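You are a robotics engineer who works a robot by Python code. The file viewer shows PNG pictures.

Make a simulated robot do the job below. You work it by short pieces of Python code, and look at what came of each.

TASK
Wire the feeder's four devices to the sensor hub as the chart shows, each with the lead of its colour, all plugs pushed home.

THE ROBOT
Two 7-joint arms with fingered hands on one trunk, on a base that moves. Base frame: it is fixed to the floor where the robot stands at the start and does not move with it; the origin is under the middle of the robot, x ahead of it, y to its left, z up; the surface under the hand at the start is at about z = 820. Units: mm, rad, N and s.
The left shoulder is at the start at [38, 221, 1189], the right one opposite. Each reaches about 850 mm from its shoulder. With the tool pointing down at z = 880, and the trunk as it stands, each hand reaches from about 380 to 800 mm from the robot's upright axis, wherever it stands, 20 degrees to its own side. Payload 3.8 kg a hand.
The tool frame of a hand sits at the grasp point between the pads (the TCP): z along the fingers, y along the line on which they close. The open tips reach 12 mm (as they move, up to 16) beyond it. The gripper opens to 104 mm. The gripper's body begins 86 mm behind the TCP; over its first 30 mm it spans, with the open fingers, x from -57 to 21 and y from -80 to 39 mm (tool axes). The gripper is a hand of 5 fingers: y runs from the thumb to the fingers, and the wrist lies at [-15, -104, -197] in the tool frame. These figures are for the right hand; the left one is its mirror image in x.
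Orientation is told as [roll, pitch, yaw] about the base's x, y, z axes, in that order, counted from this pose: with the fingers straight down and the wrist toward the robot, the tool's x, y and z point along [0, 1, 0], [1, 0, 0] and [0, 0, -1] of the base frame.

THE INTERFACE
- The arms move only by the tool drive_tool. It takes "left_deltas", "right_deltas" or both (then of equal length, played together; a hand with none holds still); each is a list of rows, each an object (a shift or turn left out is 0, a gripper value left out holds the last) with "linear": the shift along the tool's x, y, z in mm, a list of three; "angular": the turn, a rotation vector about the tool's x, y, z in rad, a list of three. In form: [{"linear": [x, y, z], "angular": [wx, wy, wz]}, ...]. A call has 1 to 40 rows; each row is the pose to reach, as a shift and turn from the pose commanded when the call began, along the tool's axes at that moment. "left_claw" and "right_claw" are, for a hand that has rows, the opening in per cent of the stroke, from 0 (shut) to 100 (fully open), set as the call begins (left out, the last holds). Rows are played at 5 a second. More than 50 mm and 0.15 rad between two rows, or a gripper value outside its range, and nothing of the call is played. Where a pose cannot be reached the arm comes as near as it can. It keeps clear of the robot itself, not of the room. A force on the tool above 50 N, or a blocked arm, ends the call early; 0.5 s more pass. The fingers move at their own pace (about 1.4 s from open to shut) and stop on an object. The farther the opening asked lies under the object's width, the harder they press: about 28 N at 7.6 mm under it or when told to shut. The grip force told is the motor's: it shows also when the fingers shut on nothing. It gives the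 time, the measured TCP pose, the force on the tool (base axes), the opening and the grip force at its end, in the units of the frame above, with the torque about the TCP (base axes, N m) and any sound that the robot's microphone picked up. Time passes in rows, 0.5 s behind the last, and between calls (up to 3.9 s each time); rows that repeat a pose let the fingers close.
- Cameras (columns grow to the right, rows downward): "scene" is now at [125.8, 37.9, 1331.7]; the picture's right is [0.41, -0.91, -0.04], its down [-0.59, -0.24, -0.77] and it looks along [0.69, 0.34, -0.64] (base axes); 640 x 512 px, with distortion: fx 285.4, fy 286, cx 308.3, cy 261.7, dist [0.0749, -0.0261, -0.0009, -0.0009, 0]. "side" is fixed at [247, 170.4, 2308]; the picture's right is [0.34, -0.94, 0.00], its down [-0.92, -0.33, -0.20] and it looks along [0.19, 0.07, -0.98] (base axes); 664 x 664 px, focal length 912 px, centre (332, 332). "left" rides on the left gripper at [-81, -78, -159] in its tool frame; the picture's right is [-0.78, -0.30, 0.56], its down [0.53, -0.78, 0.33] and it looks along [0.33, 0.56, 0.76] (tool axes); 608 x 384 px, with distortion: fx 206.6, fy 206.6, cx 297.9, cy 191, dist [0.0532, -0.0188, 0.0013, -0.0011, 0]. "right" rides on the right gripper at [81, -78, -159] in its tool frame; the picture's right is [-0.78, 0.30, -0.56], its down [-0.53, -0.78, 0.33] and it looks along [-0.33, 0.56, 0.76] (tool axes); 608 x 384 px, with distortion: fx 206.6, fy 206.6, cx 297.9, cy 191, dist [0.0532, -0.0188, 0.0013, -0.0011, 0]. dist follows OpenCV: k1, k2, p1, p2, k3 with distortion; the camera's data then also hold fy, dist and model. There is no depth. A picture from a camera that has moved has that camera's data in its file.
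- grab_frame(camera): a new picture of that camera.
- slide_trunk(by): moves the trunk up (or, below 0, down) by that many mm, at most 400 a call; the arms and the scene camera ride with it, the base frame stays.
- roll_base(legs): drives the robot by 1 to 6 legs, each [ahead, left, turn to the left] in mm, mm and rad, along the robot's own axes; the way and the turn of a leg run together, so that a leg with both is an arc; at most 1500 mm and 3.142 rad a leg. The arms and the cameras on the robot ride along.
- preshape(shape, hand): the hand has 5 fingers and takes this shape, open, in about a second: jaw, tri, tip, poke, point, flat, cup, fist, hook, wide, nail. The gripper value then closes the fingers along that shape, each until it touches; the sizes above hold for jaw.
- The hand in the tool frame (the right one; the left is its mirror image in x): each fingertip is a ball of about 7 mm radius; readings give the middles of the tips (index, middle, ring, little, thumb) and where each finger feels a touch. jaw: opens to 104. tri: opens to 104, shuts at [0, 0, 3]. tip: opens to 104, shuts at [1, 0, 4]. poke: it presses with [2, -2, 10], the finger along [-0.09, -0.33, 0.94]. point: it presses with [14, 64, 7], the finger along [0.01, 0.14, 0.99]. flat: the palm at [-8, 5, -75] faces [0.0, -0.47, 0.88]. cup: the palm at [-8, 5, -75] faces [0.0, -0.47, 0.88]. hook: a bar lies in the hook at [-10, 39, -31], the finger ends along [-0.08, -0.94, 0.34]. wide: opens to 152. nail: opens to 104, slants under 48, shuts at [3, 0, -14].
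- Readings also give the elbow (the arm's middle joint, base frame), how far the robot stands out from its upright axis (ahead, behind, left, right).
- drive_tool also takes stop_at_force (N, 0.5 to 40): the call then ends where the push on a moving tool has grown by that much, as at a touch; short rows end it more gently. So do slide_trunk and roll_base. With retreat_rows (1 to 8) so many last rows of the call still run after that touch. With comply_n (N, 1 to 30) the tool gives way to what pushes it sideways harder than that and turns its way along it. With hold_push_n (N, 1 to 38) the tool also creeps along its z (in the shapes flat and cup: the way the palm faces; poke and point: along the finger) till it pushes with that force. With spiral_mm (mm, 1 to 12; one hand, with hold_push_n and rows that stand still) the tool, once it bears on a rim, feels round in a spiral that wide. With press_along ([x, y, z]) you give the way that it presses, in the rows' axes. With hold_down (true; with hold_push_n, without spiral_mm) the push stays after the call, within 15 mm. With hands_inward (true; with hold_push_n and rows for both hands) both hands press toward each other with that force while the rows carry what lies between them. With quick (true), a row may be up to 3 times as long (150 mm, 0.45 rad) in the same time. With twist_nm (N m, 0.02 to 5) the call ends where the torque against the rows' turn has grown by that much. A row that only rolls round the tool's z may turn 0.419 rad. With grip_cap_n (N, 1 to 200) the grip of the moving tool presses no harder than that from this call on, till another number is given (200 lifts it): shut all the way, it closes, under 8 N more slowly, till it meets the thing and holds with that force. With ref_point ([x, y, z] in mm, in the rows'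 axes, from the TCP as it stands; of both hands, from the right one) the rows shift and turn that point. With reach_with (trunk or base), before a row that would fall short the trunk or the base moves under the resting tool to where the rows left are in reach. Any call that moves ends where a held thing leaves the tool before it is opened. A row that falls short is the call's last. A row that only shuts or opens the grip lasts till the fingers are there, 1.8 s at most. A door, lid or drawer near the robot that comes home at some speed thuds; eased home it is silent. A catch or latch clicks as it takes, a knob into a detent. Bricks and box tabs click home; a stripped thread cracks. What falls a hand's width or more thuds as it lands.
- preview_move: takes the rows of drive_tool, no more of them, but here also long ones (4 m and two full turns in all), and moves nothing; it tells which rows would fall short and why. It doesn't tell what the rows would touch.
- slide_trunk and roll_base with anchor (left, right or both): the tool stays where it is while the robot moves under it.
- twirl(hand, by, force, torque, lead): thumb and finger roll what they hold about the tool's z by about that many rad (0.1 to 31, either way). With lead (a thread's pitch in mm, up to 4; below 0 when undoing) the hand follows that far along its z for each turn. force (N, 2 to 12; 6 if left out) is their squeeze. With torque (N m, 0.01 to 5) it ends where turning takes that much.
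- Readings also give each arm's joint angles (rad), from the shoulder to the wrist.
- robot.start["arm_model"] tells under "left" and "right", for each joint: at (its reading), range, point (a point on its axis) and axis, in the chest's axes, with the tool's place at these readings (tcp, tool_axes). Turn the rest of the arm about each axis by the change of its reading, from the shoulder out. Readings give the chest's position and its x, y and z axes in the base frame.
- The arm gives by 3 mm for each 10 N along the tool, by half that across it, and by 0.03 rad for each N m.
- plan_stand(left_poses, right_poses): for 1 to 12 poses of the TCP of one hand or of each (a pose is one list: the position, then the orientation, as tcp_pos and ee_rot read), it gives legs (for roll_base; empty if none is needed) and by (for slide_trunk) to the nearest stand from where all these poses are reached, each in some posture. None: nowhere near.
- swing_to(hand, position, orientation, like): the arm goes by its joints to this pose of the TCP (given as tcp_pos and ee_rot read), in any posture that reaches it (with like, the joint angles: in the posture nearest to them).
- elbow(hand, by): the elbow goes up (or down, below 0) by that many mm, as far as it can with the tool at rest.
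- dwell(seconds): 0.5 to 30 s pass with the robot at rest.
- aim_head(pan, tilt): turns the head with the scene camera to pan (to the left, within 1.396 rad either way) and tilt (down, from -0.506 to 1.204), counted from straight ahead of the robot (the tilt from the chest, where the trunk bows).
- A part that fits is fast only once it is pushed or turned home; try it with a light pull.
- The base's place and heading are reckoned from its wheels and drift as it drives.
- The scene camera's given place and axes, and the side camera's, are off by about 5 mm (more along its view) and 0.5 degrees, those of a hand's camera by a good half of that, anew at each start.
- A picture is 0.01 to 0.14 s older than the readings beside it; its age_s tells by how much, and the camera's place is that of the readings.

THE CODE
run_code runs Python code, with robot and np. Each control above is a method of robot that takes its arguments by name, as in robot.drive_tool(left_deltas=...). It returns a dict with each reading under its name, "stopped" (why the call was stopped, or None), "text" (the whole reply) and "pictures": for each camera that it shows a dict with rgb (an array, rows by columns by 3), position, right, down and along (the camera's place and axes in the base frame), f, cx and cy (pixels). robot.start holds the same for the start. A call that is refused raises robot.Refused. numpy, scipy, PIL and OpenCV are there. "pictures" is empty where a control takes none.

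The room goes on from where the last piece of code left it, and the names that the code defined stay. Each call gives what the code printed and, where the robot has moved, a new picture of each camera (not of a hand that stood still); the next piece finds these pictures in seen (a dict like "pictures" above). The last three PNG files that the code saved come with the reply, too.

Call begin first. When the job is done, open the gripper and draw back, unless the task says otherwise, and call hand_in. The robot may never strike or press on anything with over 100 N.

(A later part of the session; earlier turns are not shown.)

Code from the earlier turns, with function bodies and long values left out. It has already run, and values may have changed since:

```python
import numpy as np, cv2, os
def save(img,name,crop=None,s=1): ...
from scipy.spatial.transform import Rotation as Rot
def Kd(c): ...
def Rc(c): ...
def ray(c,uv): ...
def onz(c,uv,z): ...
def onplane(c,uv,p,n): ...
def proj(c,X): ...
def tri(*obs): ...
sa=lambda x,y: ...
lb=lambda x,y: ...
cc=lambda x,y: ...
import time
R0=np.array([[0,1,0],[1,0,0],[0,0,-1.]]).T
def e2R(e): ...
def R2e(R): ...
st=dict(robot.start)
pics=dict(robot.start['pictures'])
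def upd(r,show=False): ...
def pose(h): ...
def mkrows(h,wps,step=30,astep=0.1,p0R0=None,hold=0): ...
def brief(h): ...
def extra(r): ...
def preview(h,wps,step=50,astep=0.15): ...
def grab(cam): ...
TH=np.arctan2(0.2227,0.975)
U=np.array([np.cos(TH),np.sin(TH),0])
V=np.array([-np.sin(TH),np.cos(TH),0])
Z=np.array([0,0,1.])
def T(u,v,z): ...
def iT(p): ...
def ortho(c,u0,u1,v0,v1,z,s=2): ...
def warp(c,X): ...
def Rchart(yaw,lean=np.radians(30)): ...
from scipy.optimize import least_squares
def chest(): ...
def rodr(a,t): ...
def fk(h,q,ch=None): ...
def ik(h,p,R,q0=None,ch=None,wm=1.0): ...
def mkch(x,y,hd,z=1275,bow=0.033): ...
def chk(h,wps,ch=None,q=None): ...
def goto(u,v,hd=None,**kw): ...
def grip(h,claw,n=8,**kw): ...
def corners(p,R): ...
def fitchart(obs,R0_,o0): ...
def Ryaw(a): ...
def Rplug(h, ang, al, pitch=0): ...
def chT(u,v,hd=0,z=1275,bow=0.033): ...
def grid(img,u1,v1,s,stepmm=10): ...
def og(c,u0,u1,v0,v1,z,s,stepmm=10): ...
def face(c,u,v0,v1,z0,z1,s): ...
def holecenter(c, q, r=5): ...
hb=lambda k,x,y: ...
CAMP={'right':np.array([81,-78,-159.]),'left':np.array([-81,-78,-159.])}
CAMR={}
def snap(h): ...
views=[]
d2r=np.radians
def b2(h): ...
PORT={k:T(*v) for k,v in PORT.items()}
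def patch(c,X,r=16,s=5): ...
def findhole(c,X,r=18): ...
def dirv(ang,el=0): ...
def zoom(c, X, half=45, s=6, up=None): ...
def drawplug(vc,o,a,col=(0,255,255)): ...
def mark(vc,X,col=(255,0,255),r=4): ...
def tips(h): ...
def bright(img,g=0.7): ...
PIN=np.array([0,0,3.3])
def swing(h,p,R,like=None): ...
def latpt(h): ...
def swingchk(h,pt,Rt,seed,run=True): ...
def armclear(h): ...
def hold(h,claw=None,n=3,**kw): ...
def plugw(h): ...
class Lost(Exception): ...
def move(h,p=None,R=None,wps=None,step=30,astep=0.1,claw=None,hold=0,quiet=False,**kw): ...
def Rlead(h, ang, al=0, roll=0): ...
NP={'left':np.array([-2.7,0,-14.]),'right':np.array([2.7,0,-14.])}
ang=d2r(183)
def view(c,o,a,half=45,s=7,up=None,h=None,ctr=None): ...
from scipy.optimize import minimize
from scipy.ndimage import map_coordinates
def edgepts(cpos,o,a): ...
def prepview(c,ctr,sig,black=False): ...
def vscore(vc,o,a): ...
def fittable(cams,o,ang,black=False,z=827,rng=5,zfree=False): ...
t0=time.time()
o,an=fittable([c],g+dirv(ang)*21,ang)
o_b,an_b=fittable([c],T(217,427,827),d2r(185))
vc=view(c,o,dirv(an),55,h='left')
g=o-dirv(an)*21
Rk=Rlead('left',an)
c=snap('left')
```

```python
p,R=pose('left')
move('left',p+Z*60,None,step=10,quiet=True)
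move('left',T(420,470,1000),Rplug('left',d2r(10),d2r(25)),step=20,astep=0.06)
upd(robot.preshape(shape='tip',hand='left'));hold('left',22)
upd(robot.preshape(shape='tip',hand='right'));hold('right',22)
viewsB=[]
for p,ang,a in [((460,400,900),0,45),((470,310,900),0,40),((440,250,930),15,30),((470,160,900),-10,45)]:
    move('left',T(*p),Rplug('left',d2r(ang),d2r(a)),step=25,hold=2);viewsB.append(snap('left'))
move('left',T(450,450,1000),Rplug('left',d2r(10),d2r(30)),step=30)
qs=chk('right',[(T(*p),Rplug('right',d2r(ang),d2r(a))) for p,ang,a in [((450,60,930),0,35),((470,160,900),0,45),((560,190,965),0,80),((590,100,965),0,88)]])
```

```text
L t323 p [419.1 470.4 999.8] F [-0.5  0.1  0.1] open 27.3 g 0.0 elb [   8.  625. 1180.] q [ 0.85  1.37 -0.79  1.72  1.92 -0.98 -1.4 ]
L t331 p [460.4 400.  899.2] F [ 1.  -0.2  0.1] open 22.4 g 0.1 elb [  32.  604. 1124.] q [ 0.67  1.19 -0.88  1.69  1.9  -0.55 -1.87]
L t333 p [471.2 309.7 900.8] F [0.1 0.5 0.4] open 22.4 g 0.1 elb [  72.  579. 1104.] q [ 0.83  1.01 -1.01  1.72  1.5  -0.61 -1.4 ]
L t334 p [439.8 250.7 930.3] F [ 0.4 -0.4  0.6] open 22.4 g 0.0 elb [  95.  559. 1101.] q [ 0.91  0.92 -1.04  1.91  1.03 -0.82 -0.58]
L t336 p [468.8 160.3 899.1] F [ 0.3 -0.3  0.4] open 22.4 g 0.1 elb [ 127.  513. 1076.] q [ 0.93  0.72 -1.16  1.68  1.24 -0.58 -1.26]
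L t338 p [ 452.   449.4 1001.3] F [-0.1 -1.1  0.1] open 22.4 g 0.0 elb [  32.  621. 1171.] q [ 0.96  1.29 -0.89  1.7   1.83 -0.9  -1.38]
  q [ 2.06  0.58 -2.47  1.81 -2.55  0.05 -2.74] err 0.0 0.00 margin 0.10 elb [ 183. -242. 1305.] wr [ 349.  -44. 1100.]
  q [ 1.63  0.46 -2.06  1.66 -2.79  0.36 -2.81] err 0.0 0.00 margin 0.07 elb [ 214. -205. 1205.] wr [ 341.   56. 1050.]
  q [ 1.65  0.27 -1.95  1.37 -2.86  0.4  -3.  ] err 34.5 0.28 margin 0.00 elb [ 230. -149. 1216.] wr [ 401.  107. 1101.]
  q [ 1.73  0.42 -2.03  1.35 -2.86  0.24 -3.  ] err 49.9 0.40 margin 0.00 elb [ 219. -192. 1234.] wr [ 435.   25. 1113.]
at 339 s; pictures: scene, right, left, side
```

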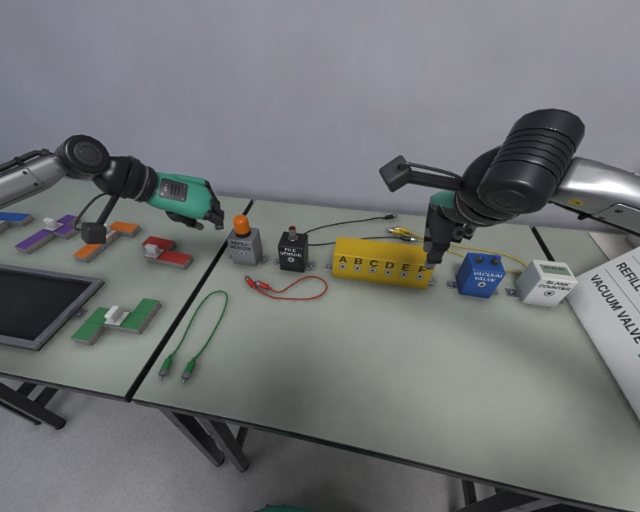

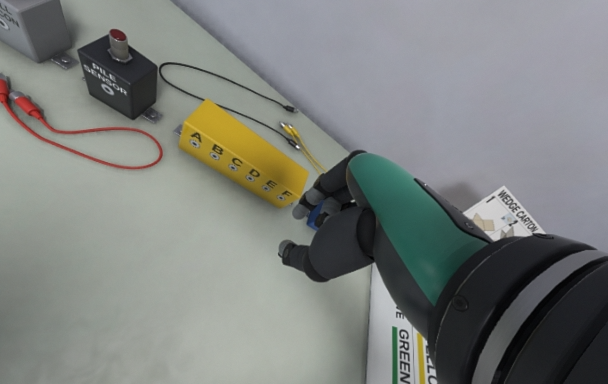

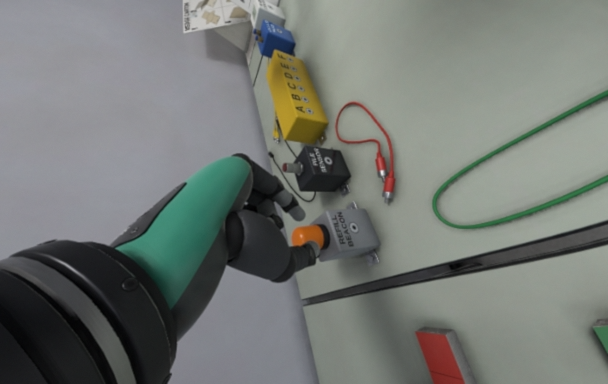

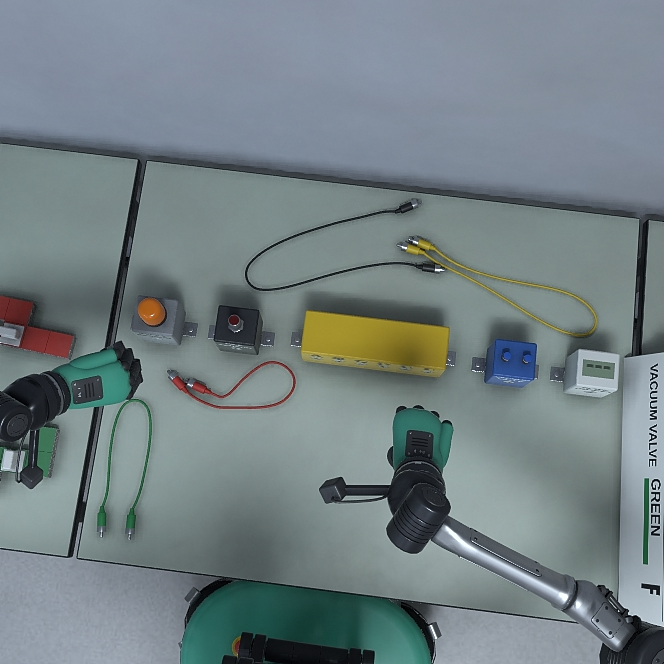

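```python
SPH=np.array([(1,14,3,8),(3,27,-12,9),(6,36,-35,10),(8,25,-80,13),(0,-14,3,9),(0,-26,-18,11),(2,-42,-48,16),(0,-45,-85,22),
(-9,10,-42,10),(-9,28,-50,10),(-27,8,-48,10),(-27,26,-55,10),(-42,6,-55,10),(-44,22,-62,10),(-15,0,-95,32),(-35,-10,-100,24),(-15,-35,-125,38),
(-15,-70,-160,40),(-15,-104,-197,45),(85,-85,-170,28),(40,-85,-170,12)],float)
BOX=dict(hub=(530,600,-42,198,906),pile=(530,592,268,334,906),stem=(550,571,290,312,940),beacon=(530,592,398,464,906),dome=(540,582,410,452,953),valve=(531,593,-172,-106,906),fit=(552,572,-163,-113,925),counter=(531,593,-298,-232,906))
def spheres(h,p,R,q=None,ch=None):
    S_=SPH.copy()
    if h=='left':S_[:,0]*=-1
    W=np.c_[p+S_[:,:3]@R.T,S_[:,3]]
    if q is not None:
        pts=fk(h,q,ch)[2];W=np.vstack([W,np.c_[np.linspace(pts[5],pts[3],8)[1:-1],np.full(6,34)],np.r_[pts[3],68]])
    return W
CHARTP=True
def clear(W,skip=0):
    X=W[skip:,:3]@np.array([U,V,Z]).T;r=W[skip:,3];out={}
    for k,(u0,u1,v0,v1,z1) in BOX.items():
        d=np.maximum(0,np.maximum(np.array([u0,v0,0])-X,X-np.array([u1,v1,z1])));out[k]=(np.linalg.norm(d,axis=1)-r).min()
    out['table']=(X[:,2]-820-r).min();out['wall']=(846-X[:,0]-r).min()
    if CHARTP:
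        t=np.clip(((X[:,1]+350)*-0.5+(X[:,2]-820)*0.866),0,303);Y=np.c_[np.clip(X[:,0],185,612),-350-0.5*t,820+0.866*t];out['chart']=(np.linalg.norm(X-Y,axis=1)-r).min()
    k=min(out,key=out.get);return round(out[k]),k
def gap(W1,W2): return round((np.linalg.norm(W1[:,None,:3]-W2[None,:,:3],axis=2)-W1[:,None,3]-W2[None,:,3]).min())
def camat(h,p,R):
    c=dict(pics[h]);Rr_=R@CAMR[h];c.update(position=p+R@CAMP[h],right=Rr_[:,0],down=Rr_[:,1],along=Rr_[:,2]);return c
def visible(h,q):
    x=q[0] if h=='right' else 596-q[0]
    return 15<x<590 and 20<q[1]<364 and (x<255 or q[1]<130) and (x>10)
def findobs(h,X,camrel,otherW,ch=None,top=4,q0=None):
    cp=X+T(*camrel);res=[]
    sg=1 if h=='right' else -1
    for yw in range(-30,61,15):
      for pt in range(-75,1,15):
        for rl in range(-45,46,15):
            R=rodr(Z,TH+sg*d2r(yw))@e2R([sg*d2r(rl),d2r(pt),0]);p=cp-R@CAMP[h]
            c=camat(h,p,R)
            if (X-cp)@c['along']<20 or not all(visible(h,q) for q in proj(c,[X,X-U*45])):continue
            W=spheres(h,p,R);cl=clear(W);gp=gap(W,otherW)
            if cl[0]<18 or gp<25:continue
            res.append((min(cl[0],45)+min(gp,70)*0.5-0.1*(abs(yw)+abs(rl)),p,R,(yw,pt,rl),cl,gp,proj(c,X)))
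    res.sort(key=lambda r:-r[0]);out=[]
    for sc,p,R,e,cl,gp,q in res[:14]:
        qq,ep,er,mg=ik(h,p,R,q0,ch)
        W=spheres(h,p,R,qq,ch)
        if ep<1 and mg>0.15 and clear(W)[0]>15:
            print(e,iT(p).round(),clear(W),gap(W,otherW),q.round(),qq,'mg %.2f'%mg);out.append((p,R))
            if len(out)>=top:break
    return out
AL=d2r(45);Rp=Rplug('left',0,AL)
for k in ('pile','A'):
    WL=spheres('left',PORT[k]-U*25-Rp@PIN,Rp);print(k,clear(spheres('left',PORT[k]-U*15-Rp@PIN,Rp)))
    for rel in [(-70,-120,120),(-60,-140,70)]:
        print(rel);findobs('right',PORT[k],rel,WL)
```

```text
pile (6, 'pile')
(-70, -120, 120)
(-60, -140, 70)
A (6, 'hub')
(-70, -120, 120)
(30, -60, 15) [644. 113. 964.] (28, 'hub') 72 [ 26. 358.] [ 1.25  0.25 -1.7   0.62 -2.16 -0.66 -2.52] mg 0.48
(-60, -140, 70)
at 339 s; pictures: none, as the robot has not moved
```

```python
def findobs(h,X,otherW,ch=None,top=5,seeds=None,N=6000,elev=(15,60),seed=0,azr=(35,100)):
    rng=np.random.default_rng(seed);res=[];sg=1 if h=='right' else -1
    for i in range(N):
        az=d2r(rng.uniform(*azr));el=d2r(rng.uniform(*elev));D=rng.uniform(130,260)
        cp=X+D*(np.cos(el)*(-np.cos(az)*U-sg*np.sin(az)*V)+np.sin(el)*Z)
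        e=np.array([rng.uniform(-40,70),rng.uniform(-85,15),rng.uniform(-50,70)]).round()
        R=rodr(Z,TH+sg*d2r(e[0]))@e2R([sg*d2r(e[2]),d2r(e[1]),0]);p=cp-R@CAMP[h]
        Y=(np.array([X,X-U*45])-cp)@(R@CAMR[h])
        if Y[:,2].min()<30:continue
        qs=Y[:,:2]/Y[:,2:]*206.6*1.04+[298,191]
        if not all(visible(h,q) for q in qs):continue
        W=spheres(h,p,R);cl=clear(W)
        if cl[0]<20:continue
        gp=gap(W,otherW)
        if gp<30:continue
        res.append((Y[0,2]*0.6+D*0.4,p,R,e,iT(cp-X).round(),qs[0]))
    res.sort(key=lambda r:r[0]);out=[];print(len(res),'candidates')
    for sc,p,R,e,rel,q in res[:60]:
        for q0 in (seeds or [st[h+'_joint angles']]):
            qq,ep,er,mg=ik(h,p,R,np.array(q0),ch);W=spheres(h,p,R,qq,ch)
            if ep<1 and mg>0.25 and clear(W)[0]>18:
                print(len(out),round(sc),e,iT(p).round(),'cam',rel,clear(W),gap(W,otherW),q.round(),qq,'mg %.2f'%mg);out.append((p,R,qq));break
        if len(out)>=top:break
    return out
OB={}
for k in ('pile','A'):
    WL=spheres('left',PORT[k]-U*25-Rp@PIN,Rp)
    OB[k]=findobs('right',PORT[k],WL,seeds=[st['right_joint angles'],[1.2,0.4,-1,1.3,0.8,-1.2,0.5]],N=12000)
```

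```text
57 candidates
0 173 [ 68. -58. -15.] [584. 268. 959.] cam [-115. -130.  100.] (20, 'stem') 58 [151. 286.] [ 1.26  0.03 -1.75  0.62 -2.25 -0.61 -2.73] mg 0.27
1 174 [ 53. -17. -18.] [612. 239. 923.] cam [-86. -74. 158.] (21, 'hub') 55 [150. 185.] [ 1.29 -0.09 -1.34  0.61  1.03 -0.45 -0.21] mg 0.31
2 183 [ 60. -49.  -8.] [601. 254. 962.] cam [ -98. -135.  136.] (39, 'pile') 80 [129. 271.] [ 1.37  0.06 -1.84  0.68 -2.27 -0.43 -2.55] mg 0.45
3 185 [-37.  12.  11.] [460. 132. 875.] cam [ -73. -104.  196.] (27, 'hub') 102 [ 50. 184.] [ 1.47  0.28 -1.76  1.41 -2.18  1.29 -1.12] mg 0.68
4 187 [ 60. -46. -37.] [574. 184. 962.] cam [-150. -132.   97.] (35, 'hub') 98 [100. 166.] [ 0.84  0.3  -1.07  1.33 -0.78 -0.29  1.15] mg 0.70
55 candidates
0 173 [ 68. -58. -15.] [584. 138. 960.] cam [-115. -130.  100.] (26, 'hub') 58 [151. 286.] [ 1.29  0.39 -1.78  0.9  -2.31 -0.7  -2.67] mg 0.33
1 183 [ 60. -49.  -8.] [602. 124. 963.] cam [ -98. -135.  136.] (35, 'hub') 80 [129. 271.] [ 1.42  0.4  -1.9   0.92 -2.32 -0.54 -2.5 ] mg 0.51
2 185 [-37.  12.  11.] [460.   2. 875.] cam [ -73. -104.  196.] (27, 'hub') 102 [ 50. 184.] [ 1.49  0.65 -1.78  1.63 -2.2   1.2  -1.24] mg 0.66
3 187 [ 60. -46. -37.] [575.  54. 963.] cam [-150. -132.   97.] (36, 'hub') 98 [100. 166.] [ 0.66  0.54 -0.8   1.48 -0.28 -0.07  0.62] mg 0.94
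4 188 [ 54. -84.   0.] [540.  95. 992.] cam [-153. -162.   68.] (38, 'hub') 63 [138. 362.] [ 1.07  0.46 -1.56  0.92 -2.24 -1.11 -2.74] mg 0.26
at 339 s; pictures: none, as the robot has not moved
```

```python
def los(cp,X,W):
    d=cp-X;L_=np.linalg.norm(d);d=d/L_;t=np.clip((W[:,:3]-X)@d,0,L_)
    return (np.linalg.norm(W[:,:3]-X-t[:,None]*d,axis=1)-W[:,3]).min()
def findobs(h,X,otherW,ch=None,top=5,seeds=None,N=40000,elev=(5,70),seed=0,azr=(35,88),back=6):
    rng=np.random.default_rng(seed);res=[];sg=1 if h=='right' else -1
    az=d2r(rng.uniform(*azr,N));el=d2r(rng.uniform(*elev,N));D=rng.uniform(130,300,N)
    CP=X+D[:,None]*(np.cos(el)[:,None]*(-np.cos(az)[:,None]*U-sg*np.sin(az)[:,None]*V)+np.sin(el)[:,None]*Z)
    E=np.c_[rng.uniform(-50,75,N),rng.uniform(-85,25,N),rng.uniform(-70,70,N)].round()
    RR=Rot.from_euler('xyz',np.c_[sg*d2r(E[:,2]),d2r(E[:,1]),TH+sg*d2r(E[:,0])]).as_matrix()@R0
    for cp,e,R,D_ in zip(CP,E,RR,D):
        Y=(np.array([X,X-U*45])-cp)@(R@CAMR[h])
        if Y[:,2].min()<30:continue
        qs=Y[:,:2]/Y[:,2:]*206.6*1.04+[298,191]
        if not all(visible(h,q) for q in qs):continue
        if min(los(cp,X-U*k,otherW) for k in (0,back+8))<2:continue
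        p=cp-R@CAMP[h];W=spheres(h,p,R);cl=clear(W)
        if cl[0]<20:continue
        if gap(W,otherW)<30:continue
        res.append((Y[0,2]*0.6+D_*0.4,p,R,e,iT(cp-X).round(),qs[0]))
    res.sort(key=lambda r:r[0]);out=[];print(len(res),'candidates')
    for sc,p,R,e,rel,q in res[:80]:
        for q0 in (seeds or [st[h+'_joint angles']]):
            qq,ep,er,mg=ik(h,p,R,np.array(q0),ch);W=spheres(h,p,R,qq,ch)
            if ep<1 and mg>0.3 and clear(W)[0]>18:
                print(len(out),round(sc),e,iT(p).round(),'cam',rel,clear(W),gap(W,otherW),q.round(),qq,'mg %.2f'%mg);out.append((p,R,qq));break
        if len(out)>=top:break
    return out
WL=spheres('left',PORT['pile']-U*31-Rp@PIN,Rp)
OB['pile']=findobs('right',PORT['pile'],WL,top=10)
```

```text
463 candidates
0 147 [-36.  19. -17.] [427. 135. 902.] cam [-56. -46. 186.] (49, 'hub') 61 [17. 46.] [ 1.6  -0.02 -1.87  1.   -1.75  1.57 -1.6 ] mg 0.38
1 161 [ 70. -30. -30.] [612. 268. 944.] cam [-98. -90. 126.] (26, 'pile') 50 [134. 208.] [ 1.41 -0.02 -1.82  0.7  -2.49 -0.04 -2.67] mg 0.33
2 167 [-49.   8.   9.] [455. 147. 871.] cam [-69. -76. 187.] (38, 'hub') 77 [ 40. 219.] [ 1.55  0.11 -1.9   1.3  -2.09  1.39 -0.88] mg 0.51
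3 172 [-45.   9.  -1.] [453. 139. 901.] cam [-55. -65. 205.] (40, 'hub') 87 [ 28. 191.] [ 1.61  0.07 -1.88  1.21 -1.94  1.48 -1.14] mg 0.47
4 175 [-50.  17.  -4.] [457. 143. 904.] cam [-22. -75. 210.] (33, 'hub') 87 [ 37. 208.] [ 1.6   0.03 -1.84  1.04 -1.79  1.49 -1.24] mg 0.43
5 180 [ 65. -26. -23.] [613. 250. 947.] cam [ -92. -101.  153.] (37, 'pile') 72 [135. 197.] [ 1.61 -0.07 -2.23  0.71 -2.35 -0.1  -2.29] mg 0.33
6 185 [ 71. -52. -15.] [578. 285. 994.] cam [-114. -120.  151.] (34, 'stem') 65 [131. 328.] [ 1.39  0.08 -1.81  0.78 -2.3  -0.46 -2.62] mg 0.38
7 190 [-42.  11.   1.] [432. 125. 910.] cam [-80. -86. 219.] (60, 'hub') 109 [ 18. 159.] [ 1.67  0.19 -1.9   1.42 -1.92  1.43 -1.09] mg 0.58
8 191 [-26.  20.  10.] [449. 111. 869.] cam [ -72. -136.  193.] (30, 'hub') 124 [ 39. 119.] [ 1.48  0.38 -1.75  1.41 -2.    1.17 -1.44] mg 0.78
9 194 [ 60. -70.   3.] [555. 258. 976.] cam [-128. -162.   96.] (30, 'hub') 54 [176. 331.] [ 1.22  0.02 -1.82  0.53 -2.22 -0.93 -2.54] mg 0.42
at 339 s; pictures: none, as the robot has not moved
```

```python
def Robs(h,e):
    sg=1 if h=='right' else -1
    return rodr(Z,TH+sg*d2r(e[0]))@e2R([sg*d2r(e[2]),d2r(e[1]),0])
for p,e in [((440,-70,920),(-20,0,0)),((450,0,900),(-45,9,0)),((470,30,930),(20,-35,0)),((480,150,940),(30,-45,-10)),((449,111,890),(-26,20,10)),((453,139,901),(-45,9,-1))]:
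    move('right',T(*p),Robs('right',e),step=25,astep=0.08,hold=2);viewsB.append(snap('right'))
PK=list(PORT)
def detect(c,PORT,thr=0.8):
    out={}
    for k,X in PORT.items():
        if np.linalg.norm(X-c['position'])>400:continue
        Xn,sc,_=findhole(c,X,20)
        if Xn is not None and sc>thr: out[k]=(proj(c,Xn),sc)
    return out
allv=[(v,0) for v in views]+[(v,1) for v in viewsB]
dets=[detect(v,PORT,0.84) for v,_ in allv]
for (v,s_),d in zip(allv,dets): print(v['h'],s_,{k:tuple(iT(onplane(v,q,PORT[k],U)-PORT[k])[1:].round(1).tolist()) for k,(q,sc) in d.items()})
```

```text
R t340 p [438.3 -70.1 920.1] F [ 0.3 -0.5 -0.2] open 22.4 g 0.0 elb [ 135. -306. 1147.] q [ 1.24  0.89 -1.41  1.89 -2.49  1.39 -1.72]
R t342 p [451.6  -0.3 899.8] F [ 0.5 -0.5 -0.3] open 22.4 g 0.2 elb [ 189. -218. 1124.] q [ 1.24  0.53 -1.36  1.56 -2.4   1.67 -1.38]
  ! right hand out of reach, approached as far as the arm can: row 13 (row 13: joint 3, 5 at its end (1 is at the shoulder); short by 2.0 mm and 0.105 rad)
R t346 p [464.4  22.9 922. ] F [-0.5  0.4  0.5] open 22.4 g 0.2 elb [ 200. -201. 1312.] q [ 2.07  0.42 -2.56  1.95 -2.85  0.93 -0.75]
  ! right hand out of reach, approached as far as the arm can: row 1 (row 1: joint 3, 5 at its end (1 is at the shoulder); short by 6.0 mm and 0.052 rad)
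R t346 p [465.8  32.9 924.7] F [-0.2  0.4 -0.1] open 22.4 g 0.0 elb [ 205. -192. 1314.] q [ 2.07  0.39 -2.56  1.94 -2.86  0.94 -0.74]
R t349 p [449.  110.2 889.7] F [-0.7  0.1 -0.3] open 22.4 g 0.0 elb [ 228. -165. 1244.] q [ 1.77  0.32 -2.08  1.45 -1.73  0.99 -1.37]
R t351 p [452.3 138.7 901.1] F [-0.2  0.2 -1. ] open 22.4 g 0.0 elb [ 234.  -77. 1240.] q [ 1.75  0.01 -2.08  1.22 -1.74  1.35 -1.1 ]
left 0 {'A': (-1.9, -1.0), 'B': (-1.6, -0.5), 'C': (-1.5, -0.1), 'D': (-1.2, -0.0), 'E': (-0.7, 0.5), 'pile': (-0.5, -2.3)}
left 0 {'A': (0.6, -0.6), 'B': (0.8, -0.5), 'C': (0.9, 0.1), 'D': (1.0, -0.3), 'E': (1.4, 0.4), 'F': (1.5, 0.8)}
left 0 {'A': (0.8, -1.7), 'B': (0.8, -1.2), 'C': (0.8, -1.0), 'E': (0.8, -0.6), 'valve': (2.5, 1.8)}
left 0 {'A': (0.0, -1.3), 'B': (0.1, -1.0), 'C': (0.2, -0.6), 'D': (0.2, -0.5), 'E': (0.4, -0.1), 'F': (0.4, 0.2), 'pile': (2.6, -2.6)}
left 0 {'A': (0.9, -1.0), 'B': (1.1, -0.8), 'C': (1.1, -0.5), 'D': (1.2, -0.4), 'E': (1.4, -0.1), 'F': (1.4, 0.1), 'pile': (3.2, -2.0)}
left 0 {'B': (1.0, -2.0), 'C': (0.8, -1.6), 'E': (0.5, -1.2), 'valve': (1.0, 1.0)}
left 1 {'pile': (-2.2, -0.3), 'beacon': (-0.8, -1.6)}
left 1 {'A': (-1.4, 0.5), 'B': (-0.8, 0.9), 'C': (-0.3, 1.2)}
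left 1 {'A': (0.9, -0.9), 'B': (1.4, -0.5), 'C': (1.8, -0.2), 'D': (2.2, -0.1), 'pile': (1.6, -2.2)}
left 1 {'A': (-0.5, -1.8), 'B': (-0.4, -1.5), 'E': (0.8, -0.6), 'F': (0.9, -0.4)}
right 1 {'B': (4.5, -1.2), 'C': (4.0, -0.7), 'D': (3.5, -0.3), 'E': (3.2, 0.4), 'F': (2.9, 0.8)}
right 1 {'B': (3.3, -4.0)}
right 1 {'A': (2.8, -0.1), 'B': (2.7, 0.3), 'C': (2.6, 0.5), 'D': (2.5, 0.6), 'E': (2.6, 0.9), 'F': (2.3, 1.1)}
right 1 {'A': (1.6, 0.1), 'B': (1.5, 0.5), 'C': (1.5, 0.5), 'D': (1.4, 0.6), 'E': (1.5, 0.8), 'F': (1.0, 1.0), 'valve': (1.5, 3.0), 'pile': (4.3, -0.9)}
right 1 {'B': (1.2, -2.6), 'C': (0.7, -2.1)}
right 1 {}
at 351 s; pictures: scene, right, side
```

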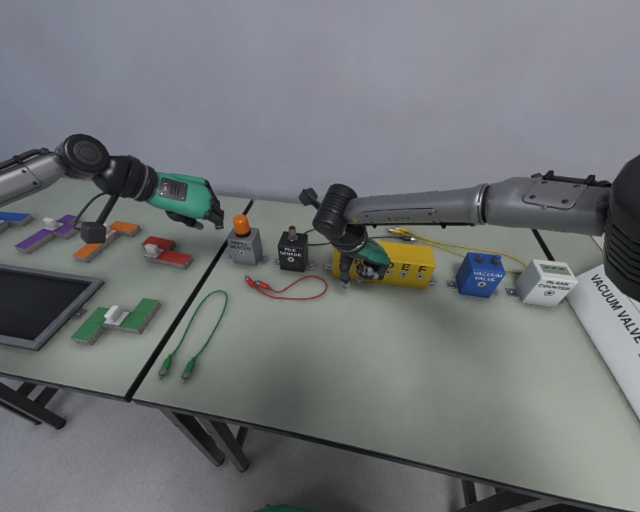

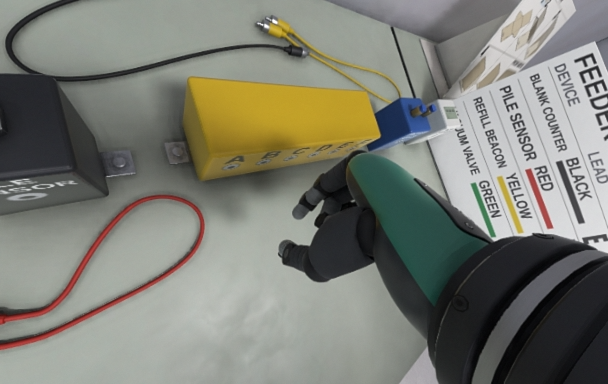

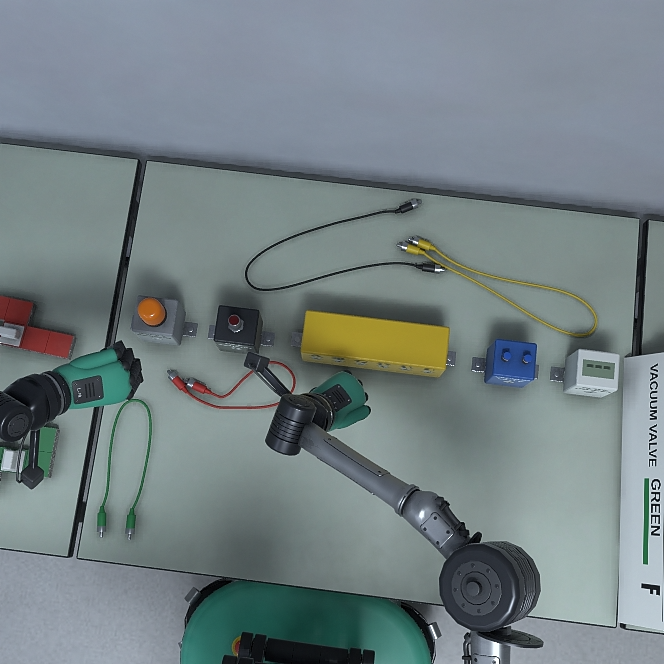

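```python
def findring(c,X,rng=5):
    q0=proj(c,X);H,W_=c['rgb'].shape[:2]
    if (X-c['position'])@c['along']<30 or not(10<q0[0]<W_-10 and 8<q0[1]<H-8):return None,0
    J=np.array([proj(c,X+V)-q0,proj(c,X+Z)-q0]).T;Ji=np.linalg.inv(J)
    if np.linalg.svd(J)[1][1]<0.22:return None,0
    n_=int(np.abs(J).sum(1).max()*11+rng+3);x0,y0=int(round(q0[0])),int(round(q0[1]))
    xs=np.arange(max(0,x0-n_),min(W_,x0+n_+1));ys=np.arange(max(0,y0-n_),min(H,y0+n_+1))
    I=c['rgb'][ys[0]:ys[-1]+1,xs[0]:xs[-1]+1].astype(float);xx,yy=np.meshgrid(xs,ys)
    ss=4;m=np.arange(-(n_+rng+3)*ss,(n_+rng+3)*ss+1)/ss;mx,my=np.meshgrid(m,m)
    rr=np.hypot(Ji[0,0]*mx+Ji[0,1]*my,Ji[1,0]*mx+Ji[1,1]*my)
    B=[cv2.GaussianBlur(b.astype(np.float32),(0,0),0.85*ss) for b in (rr<2.8,(rr>=2.8)&(rr<7.7),(rr>=7.7)&(rr<8.5),rr<10)]
    def f(q):
        co=[(yy-q[1]-m[0])*ss,(xx-q[0]-m[0])*ss];b=[map_coordinates(x,co,order=1) for x in B]
        w=np.sqrt(np.clip(b[3],0,1));k=w>0.2
        A=np.stack([b[0][k]+0.6*b[2][k],b[1][k],np.ones(k.sum())],1)*w[k][:,None];y=I[k]*w[k][:,None]
        co_,*_=np.linalg.lstsq(A,y,rcond=None);res=((A@co_-y)**2).sum()
        mu=(y*w[k][:,None]).sum(0)/(w[k]**2).sum();tot=((y-mu*w[k][:,None])**2).sum()
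        if (co_[1]-co_[0]).mean()<10:return 1.0
        return res/tot
    cand=[q0+[i,j] for i in np.arange(-rng,rng+.1,1.25) for j in np.arange(-rng,rng+.1,1.25)];b=min(cand,key=f)
    r=minimize(f,b,method='Nelder-Mead',options=dict(initial_simplex=np.vstack([b,b+0.6*np.eye(2)]),xatol=0.02,fatol=1e-5))
    return r.x,1-r.fun
def detect(c,PORT,thr=0.88,rng=5):
    out={}
    for k,X in PORT.items():
        if np.linalg.norm(X-c['position'])>420:continue
        q,sc=findring(c,X,rng)
        if q is not None and sc>thr: out[k]=(q,sc)
    return out
t0=time.time();dets=[detect(v,PORT) for v,_ in allv];print(time.time()-t0)
for (v,s_),d in zip(allv,dets): print(v['h'],s_,{k:round(float(sc),2) for k,(q,sc) in d.items()})
def ports_from(x):
    P_={k:T(*x[0:3])+T(x[3],-36.0,x[4])*i for i,k in enumerate('ABCDEF')}
    for j,k in enumerate(['valve','counter','pile','beacon']):P_[k]=T(*x[5+3*j:8+3*j])
    return P_
def corrcam(c,mt,dt=np.zeros(6),W=None):
    R=Rc(c);Rt_=R@CAMR[c['h']].T
    pos=c['position']+Rt_@mt[:3]+dt[:3];R2=Rot.from_rotvec(dt[3:]).as_matrix()@R@Rot.from_rotvec(mt[3:]).as_matrix()
    if W is not None:
        Rz_=rodr(Z,W[2]);c0=T(530,100,0);pos=Rz_@(pos-c0)+c0+T(W[0],W[1],0);R2=Rz_@R2
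    d=dict(c);d.update(position=pos,right=R2[:,0],down=R2[:,1],along=R2[:,2]);return d
x0=np.r_[iT(PORT['A']),0.3,0.1,np.concatenate([iT(PORT[k]) for k in ['valve','counter','pile','beacon']]),np.zeros(12+3+6*len(allv))]
def ba(x,ret=False):
    P_=ports_from(x);res=[];mts={'left':x[17:23],'right':x[23:29]};px=[]
    for i,((v,s_),d) in enumerate(zip(allv,dets)):
        dt=x[32+6*i:38+6*i];res+=[dt[:3]/0.7,dt[3:]/0.0015]
        if not d:continue
        c=corrcam(v,mts[v['h']],dt,x[29:32] if s_==0 else None)
        e=(np.atleast_2d(proj(c,[P_[k] for k in d]))-np.array([d[k][0] for k in d])).ravel();res.append(e/0.12);px.append(e)
    for m in mts.values():res+=[m[:3]/2,m[3:]/0.005]
    res+=[x[29:31]/5,x[31:32]/0.01,(x[5:17]-x0[5:17])/10]
    if ret:return np.concatenate(px)
    return np.concatenate(res)
s=least_squares(ba,x0,loss='soft_l1',x_scale='jac');x=s.x
print('rms px',ba(x,True).std(),'mount L',x[17:20],x[20:23]*1000,'R',x[23:26],x[26:29]*1000,'W',x[29:32])
print({k:iT(v).round(1).tolist() for k,v in ports_from(x).items()})
print('per view',x[32:].reshape(-1,6)[:,:3].std(0),x[32:].reshape(-1,6)[:,3:].std(0)*1000)
sd=np.sqrt(np.diag(np.linalg.inv(s.jac.T@s.jac)));print('sd',sd[:17],sd[17:20],sd[23:26])
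```

```text
17.315667152404785
left 0 {'A': 0.94, 'B': 0.96, 'C': 0.96, 'D': 0.96, 'E': 0.95}
left 0 {'A': 0.9, 'C': 0.93, 'E': 0.95, 'F': 0.95}
left 0 {'E': 0.94, 'valve': 0.89}
left 0 {'A': 0.93, 'B': 0.95, 'C': 0.94, 'D': 0.97, 'E': 0.96, 'F': 0.95}
left 0 {'B': 0.95, 'C': 0.95, 'D': 0.97, 'E': 0.97, 'F': 0.95}
left 0 {'E': 0.92, 'valve': 0.92}
left 1 {'A': 0.91, 'pile': 0.89}
left 1 {'A': 0.93, 'B': 0.94, 'C': 0.96, 'D': 0.94}
left 1 {'A': 0.96, 'B': 0.96, 'C': 0.95, 'D': 0.95, 'E': 0.93}
left 1 {'E': 0.91, 'F': 0.93}
right 1 {}
right 1 {}
right 1 {}
right 1 {}
right 1 {}
right 1 {}
rms px 0.019158094640180007 mount L [-0.24 -0.01 -0.34] [0.88 2.26 3.35] R [ 0.  0. -0.] [0. 0. 0.] W [0.72 0.35 0.  ]
{'A': [527.4, 171.0, 863.7], 'B': [528.1, 135.0, 863.7], 'C': [528.8, 99.0, 863.8], 'D': [529.4, 63.0, 863.8], 'E': [530.1, 27.0, 863.8], 'F': [530.7, -9.0, 863.9], 'valve': [532.7, -138.8, 864.2], 'counter': [532.0, -272.0, 864.0], 'pile': [528.6, 298.5, 862.4], 'beacon': [529.5, 430.4, 863.0]}
per view [0.2 0.2 0.2] [0.32 0.25 0.34]
sd [ 1.43  1.87  1.93  0.15  0.11  5.97  7.28  3.66 10.   10.   10.    7.8   5.98  3.46 10.   10.   10.  ] [1.56 1.52 1.61] [2. 2. 2.]
at 351 s; pictures: none, as the robot has not moved
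```

```python
import inspect
PSF={'left':0.85,'right':0.55}
def findring(c,X,rng=5):
    q0=proj(c,X);H,W_=c['rgb'].shape[:2]
    if (X-c['position'])@c['along']<30 or not(10<q0[0]<W_-10 and 8<q0[1]<H-8):return None,0
    J=np.array([proj(c,X+V)-q0,proj(c,X+Z)-q0]).T;Ji=np.linalg.inv(J)
    if np.linalg.svd(J)[1][1]<0.22:return None,0
    n_=int(np.abs(J).sum(1).max()*10+rng+3);x0,y0=int(round(q0[0])),int(round(q0[1]))
    xs=np.arange(max(0,x0-n_),min(W_,x0+n_+1));ys=np.arange(max(0,y0-n_),min(H,y0+n_+1))
    I=c['rgb'][ys[0]:ys[-1]+1,xs[0]:xs[-1]+1].astype(float);xx,yy=np.meshgrid(xs,ys)
    ss=4;m=np.arange(-(n_+rng+3)*ss,(n_+rng+3)*ss+1)/ss;mx,my=np.meshgrid(m,m)
    rr=np.hypot(Ji[0,0]*mx+Ji[0,1]*my,Ji[1,0]*mx+Ji[1,1]*my)
    B=[cv2.GaussianBlur(b.astype(np.float32),(0,0),PSF.get(c.get('h'),0.7)*ss) for b in (rr<2.8,(rr>=2.8)&(rr<7.7),(rr>=7.7)&(rr<8.5),rr<9.5)]
    def f(q):
        co=[(yy-q[1]-m[0])*ss,(xx-q[0]-m[0])*ss];w=map_coordinates(B[3],co,order=1);k=w>0.04;w=np.sqrt(w[k])[:,None]
        b=[map_coordinates(x,[co[0][k],co[1][k]],order=1) for x in B[:3]]
        A=np.stack([b[0],b[1],b[2],np.ones(k.sum())],1)*w;y=I[k]*w
        co_=np.linalg.solve(A.T@A+1e-6*np.eye(4),A.T@y);res=((A@co_-y)**2).sum()
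        mu=(y*w).sum(0)/(w**2).sum();tot=((y-mu*w)**2).sum()
        if (co_[1]-co_[0]).mean()<15:return 1.0
        return res/tot
    cand=[q0+[i,j] for i in np.arange(-rng,rng+.1,1.25) for j in np.arange(-rng,rng+.1,1.25)];b=min(cand,key=f)
    r=minimize(f,b,method='Nelder-Mead',options=dict(initial_simplex=np.vstack([b,b+0.6*np.eye(2)]),xatol=0.02,fatol=1e-5))
    return r.x,1-r.fun
dets=[detect(v,PORT,0.5) for v,_ in allv]
for (v,s_),d in zip(allv,dets): print(v['h'],s_,{k:round(float(sc),2) for k,(q,sc) in d.items()})
dets=[{k:v_ for k,v_ in d.items() if v_[1]>0.86} for d in dets]
s=least_squares(ba,x0,loss='soft_l1',x_scale='jac');x=s.x
print('rms px',ba(x,True).std(),'mount L',x[17:20],x[20:23]*1000,'R',x[23:26],x[26:29]*1000,'W',x[29:32])
print({k:iT(v).round(1).tolist() for k,v in ports_from(x).items()})
print('per view',x[32:].reshape(-1,6)[:,:3].std(0),x[32:].reshape(-1,6)[:,3:].std(0)*1000)
sd=np.sqrt(np.diag(np.linalg.inv(s.jac.T@s.jac)));print('sd',sd[:17],sd[17:20],sd[23:26])
```

```text
left 0 {'A': 0.95, 'B': 0.96, 'C': 0.96, 'D': 0.96, 'E': 0.95, 'pile': 0.95}
left 0 {'A': 0.94, 'B': 0.8, 'C': 0.94, 'D': 0.7, 'E': 0.96, 'F': 0.95}
left 0 {'A': 0.86, 'B': 0.86, 'C': 0.9, 'E': 0.95, 'valve': 0.92}
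left 0 {'A': 0.94, 'B': 0.96, 'C': 0.96, 'D': 0.97, 'E': 0.97, 'F': 0.95, 'pile': 0.96}
left 0 {'A': 0.91, 'B': 0.96, 'C': 0.96, 'D': 0.98, 'E': 0.97, 'F': 0.95, 'pile': 0.97}
left 0 {'A': 0.87, 'B': 0.87, 'C': 0.88, 'D': 0.61, 'E': 0.93, 'valve': 0.95}
left 1 {'A': 0.91, 'pile': 0.98, 'beacon': 0.86}
left 1 {'A': 0.93, 'B': 0.94, 'C': 0.96, 'D': 0.94, 'pile': 0.71}
left 1 {'A': 0.97, 'B': 0.96, 'C': 0.95, 'D': 0.96, 'E': 0.93, 'pile': 0.95}
left 1 {'A': 0.89, 'B': 0.87, 'E': 0.92, 'F': 0.93}
right 1 {'B': 0.84, 'C': 0.8, 'D': 0.82, 'E': 0.86, 'F': 0.84}
right 1 {'A': 0.72, 'B': 0.76, 'C': 0.72, 'D': 0.68, 'E': 0.71, 'F': 0.71}
right 1 {'A': 0.85, 'B': 0.87, 'C': 0.89, 'D': 0.89, 'E': 0.87, 'F': 0.86, 'pile': 0.86}
right 1 {'A': 0.88, 'B': 0.86, 'C': 0.89, 'D': 0.88, 'E': 0.89, 'F': 0.87, 'valve': 0.88, 'pile': 0.88}
right 1 {'A': 0.77, 'B': 0.79, 'C': 0.81, 'D': 0.75, 'pile': 0.77}
right 1 {'A': 0.69, 'B': 0.65}
rms px 0.021443760191569364 mount L [ 0.5  -0.67 -0.8 ] [2.04 1.85 3.01] R [-1.55 -0.08  0.63] [ 0.4  -3.03 -0.4 ] W [ 1.04 -0.01  0.  ]
{'A': [528.0, 171.0, 864.5], 'B': [528.6, 135.0, 864.6], 'C': [529.1, 99.0, 864.7], 'D': [529.7, 63.0, 864.7], 'E': [530.3, 27.0, 864.8], 'F': [530.9, -9.0, 864.9], 'valve': [532.9, -138.9, 865.3], 'counter': [532.0, -272.0, 864.0], 'pile': [526.0, 301.0, 864.3], 'beacon': [529.1, 430.2, 862.1]}
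per view [0.27 0.31 0.3 ] [0.42 0.26 0.45]
sd [ 1.06  1.42  1.37  0.12  0.09  1.72  2.01  1.75 10.   10.   10.    1.21  1.41  1.41  9.18  2.29  3.84] [1.29 1.21 1.26] [1.34 1.35 1.26]
at 351 s; pictures: none, as the robot has not moved
```

```python
THR={'left':0.88,'right':0.68}
dets=[detect(v,PORT,THR[v['h']]) for v,_ in allv]
def ports_from(x):
    vs={k:x[1]-36.0*i for i,k in enumerate('ABCDEF')}
    vs.update(valve=x[6],counter=x[9],pile=x[12],beacon=x[15])
    return {k:T(x[0]+x[3]*(x[1]-v)/36,v,x[2]+x[4]*(x[1]-v)/36) for k,v in vs.items()}
s=least_squares(ba,x,loss='soft_l1',x_scale='jac');x=s.x
print('rms px',ba(x,True).std(),'mount L',x[17:20],x[20:23]*1000,'R',x[23:26],x[26:29]*1000,'W',x[29:32],x[3:5])
PORT=ports_from(x);PORT['counter']=T(iT(PORT['counter'])[0],-266,iT(PORT['counter'])[2]);print({k:iT(v).round(1).tolist() for k,v in PORT.items()})
print('per view',x[32:].reshape(-1,6)[:,:3].std(0),x[32:].reshape(-1,6)[:,3:].std(0)*1000)
MT={'left':x[17:23].copy(),'right':x[23:29].copy()};PANG=x[3]/36
def snap(h):
    c=dict(grab(h));c['tp'],c['tR']=pose(h);c['h']=h;return corrcam(c,MT[h])
def lockcam(c,rng=4,st_=1.0,verbose=True,keys=None):
    d=detect(c,{k:v for k,v in PORT.items() if keys is None or k in keys},THR[c['h']],rng)
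    if not d:
        print(c['h'],'no sockets seen');return c
    def f(dt):
        cc_=corrcam(c,np.zeros(6),dt)
        return np.r_[(np.atleast_2d(proj(cc_,[PORT[k] for k in d]))-np.array([d[k][0] for k in d])).ravel()/0.15,dt[:3]/st_,dt[3:]/0.002]
    s=least_squares(f,np.zeros(6),loss='soft_l1',x_scale=[1,1,1,.003,.003,.003])
    if verbose:print(c['h'],'lock',''.join(k[0] for k in d),iT(s.x[:3]).round(1),(s.x[3:]*1000).round(1),'res %.2f'%(np.abs(s.fun[:-6]).max()*0.15))
    c2=corrcam(c,np.zeros(6),s.x);c2['seen']=list(d);return c2
def fithand(cams,o,a,black=False,occ=None,rng=3,prior=0.002):
    e1=np.cross(Z,a);e1/=np.linalg.norm(e1);e2=np.cross(a,e1);ctr=o-a*15
    def pose_(x):
        a2=a+(x[3]*e1+x[4]*e2)/20;a2=a2/np.linalg.norm(a2);return ctr+x[0]*a+x[1]*e1+x[2]*e2+a2*15,a2
    f=lambda x:-sum(vscore(v,*pose_(x)) for v in vs)+prior*(x@x)
    vs=[prepview(c,ctr,1.0,black) for c in cams]
    rs=np.random.default_rng(0);cand=[np.zeros(5)]+list(rs.normal(0,rng/1.7,(120,5)));cand.sort(key=f)
    opt=lambda x,s_,tol:minimize(f,x,method='Nelder-Mead',options=dict(initial_simplex=np.vstack([x,x+s_*np.eye(5)]),xatol=tol,fatol=1e-4,maxfev=500))
    best=min([opt(x,1.2,0.1) for x in cand[:3]],key=lambda r:r.fun).x
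    vs=[prepview(c,ctr,0.35,black) for c in cams]
    r=opt(best,0.5,0.03);o2,a2=pose_(r.x)
    print('fithand shift',r.x,'scores',[round(vscore(v,o2,a2),2) for v in vs]);return o2,a2
def angs(a): t=iT(a);return np.degrees([np.arctan2(t[1],t[0]),np.arcsin(t[2])])
cR=snap('right');cL=snap('left')
oa,aa=fittable([cL],T(479,403,827),d2r(47));ob,ab=fittable([cL],T(466,375,827),d2r(76))
vc=view(cL,oa,dirv(aa),55);drawplug(vc,ob,dirv(ab));save(vc['rgb'],'a.png',None,0.8)
```

```text
rms px 0.6543020216433821 mount L [ 1.56 -1.26 -1.54] [2.18 1.81 3.06] R [-0.53  0.01  0.35] [ 2.89 -1.06  0.72] W [ 1.13  0.06 -0.  ] [0.57 0.06]
{'A': [528.3, 171.7, 865.9], 'B': [528.9, 135.7, 865.9], 'C': [529.4, 99.7, 866.0], 'D': [530.0, 63.7, 866.0], 'E': [530.6, 27.7, 866.1], 'F': [531.1, -8.3, 866.2], 'valve': [533.2, -138.4, 866.4], 'counter': [535.3, -266.0, 866.6], 'pile': [526.2, 301.6, 865.6], 'beacon': [524.2, 430.4, 865.4]}
per view [0.39 0.31 0.37] [0.49 0.3  0.76]
fit [474.5 403.3 827. ] ang 49.3 score 0.85 shift [-4.06 -0.08  0.79]
fit [465.2 371.9 827. ] ang 72.6 score 0.85 shift [-1.67 -2.9  -1.18]
at 351 s; pictures: a.png
```

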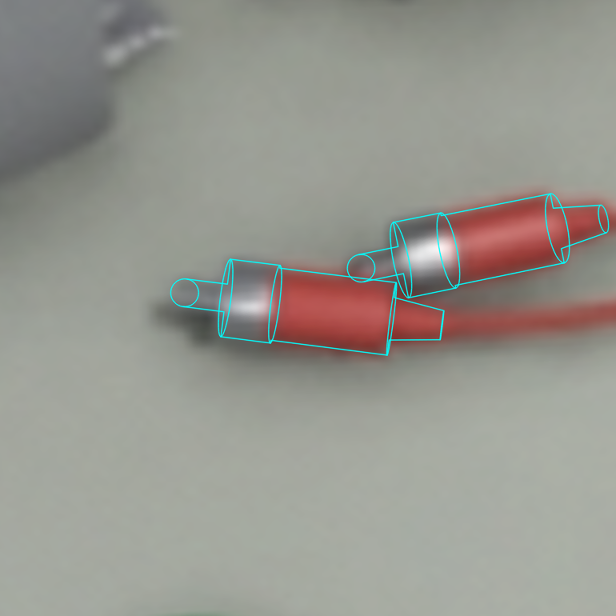

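```python
for i,((v,s_),d) in enumerate(zip(allv,dets)):
    c=corrcam(v,x[17:23] if v['h']=='left' else x[23:29],x[32+6*i:38+6*i],x[29:32] if s_==0 else None)
    for k in list(d):
        e=np.linalg.norm(proj(c,ports_from(x)[k])-d[k][0])
        if e>0.4: print(i,k,e,d[k][1]);del d[k]
s=least_squares(ba,x,loss='soft_l1',x_scale='jac');x=s.x
print('rms px',ba(x,True).std(),'mount L',x[17:20],x[20:23]*1000,'R',x[23:26],x[26:29]*1000,'W',x[29:32],x[3:5])
PORT=ports_from(x);PORT['counter']=T(iT(PORT['counter'])[0],-266,iT(PORT['counter'])[2]);print({k:iT(v).round(1).tolist() for k,v in PORT.items()})
MT={'left':x[17:23].copy(),'right':x[23:29].copy()};PANG=x[3]/36
def approach(h,o,an,Rf,s_=16,black=False,claw=22,hz=22):
    g=o-dirv(an)*s_;Rk=Rf(an)
    move(h,g+Z*hz-Rk@PIN,Rk,step=15,astep=0.08,hold=2,claw=claw,quiet=True,stop_at_force=None) if False else move(h,g+Z*hz-Rk@PIN,Rk,step=12,astep=0.08,hold=2,claw=claw,quiet=True)
    c=snap(h);o,an=fittable([c],o,an,black,rng=3);return o,an,c
def down(h,o,an,Rf,s_=16):
    g=o-dirv(an)*s_;Rk=Rf(an)
    move(h,g+Z*7-Rk@PIN,Rk,step=5,stop_at_force=2.5,quiet=True)
    move(h,g-Z*3-Rk@PIN,Rk,step=1.2,stop_at_force=2.0,quiet=True)
    b2(h);print(' touch',st.get(h+'_touch'),'tips',[iT(t).round(1) for t in tips(h)[[0,4]]],'want',iT(g).round(1))
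    return snap(h)
Rf=lambda an:Rplug('left',an,d2r(45))
move('left',wps=[(T(440,400,930),Rf(aa))],step=20,astep=0.07)
oa,aa,c=approach('left',oa,aa,Rf,15)
c2=down('left',oa,aa,Rf,15)
save(np.hstack([view(k,oa,dirv(aa),45,6,h='left')['rgb'] for k in (c,c2)]),'a.png')
```

```text
11 A 8.07913572509739 0.7188721771821915
rms px 0.031253050305044924 mount L [ 1.47 -1.26 -1.5 ] [2.11 1.93 3.18] R [-0.5   0.29  0.28] [ 1.49 -1.83  0.5 ] W [ 1.13  0.08 -0.  ] [0.57 0.06]
{'A': [528.2, 171.7, 865.7], 'B': [528.8, 135.7, 865.8], 'C': [529.4, 99.7, 865.9], 'D': [530.0, 63.7, 865.9], 'E': [530.5, 27.7, 866.0], 'F': [531.1, -8.3, 866.0], 'valve': [533.2, -138.4, 866.2], 'counter': [535.3, -266.0, 866.4], 'pile': [526.2, 301.7, 865.5], 'beacon': [524.1, 430.4, 865.4]}
L t354 p [438.8 400.2 930.9] F [0.4 0.  0.2] open 22.4 g 0.0 elb [  44.  601. 1119.] q [ 0.76  1.15 -1.02  2.08  0.26 -0.98  0.19]
fit [475.1 404.2 827. ] ang 52.2 score 0.81 shift [1.18 0.4  1.04]
STOPPED: stopped in row 8 (left hand): the force on the tool changed by as much as was asked; the commanded pose now lies on the row's line, as far along as the tool got
L t359 p [466.1 390.9 830.7] F [-0.6 -1.2  1.6] open 23.7 g 0.1 elb [  60.  559. 1066.] q [ 0.67  0.92 -1.09  1.78  0.   -0.89  0.31]
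 touch [[-2.6, 20.5, 11.8], None, None, None, [-3.1, -22.9, 12.6]] tips [array([482.4, 382.3, 828.1]), array([451.8, 405.5, 829.7])] want [465.9 392.4 827. ]
at 359 s; pictures: scene, left, side, a.png
```

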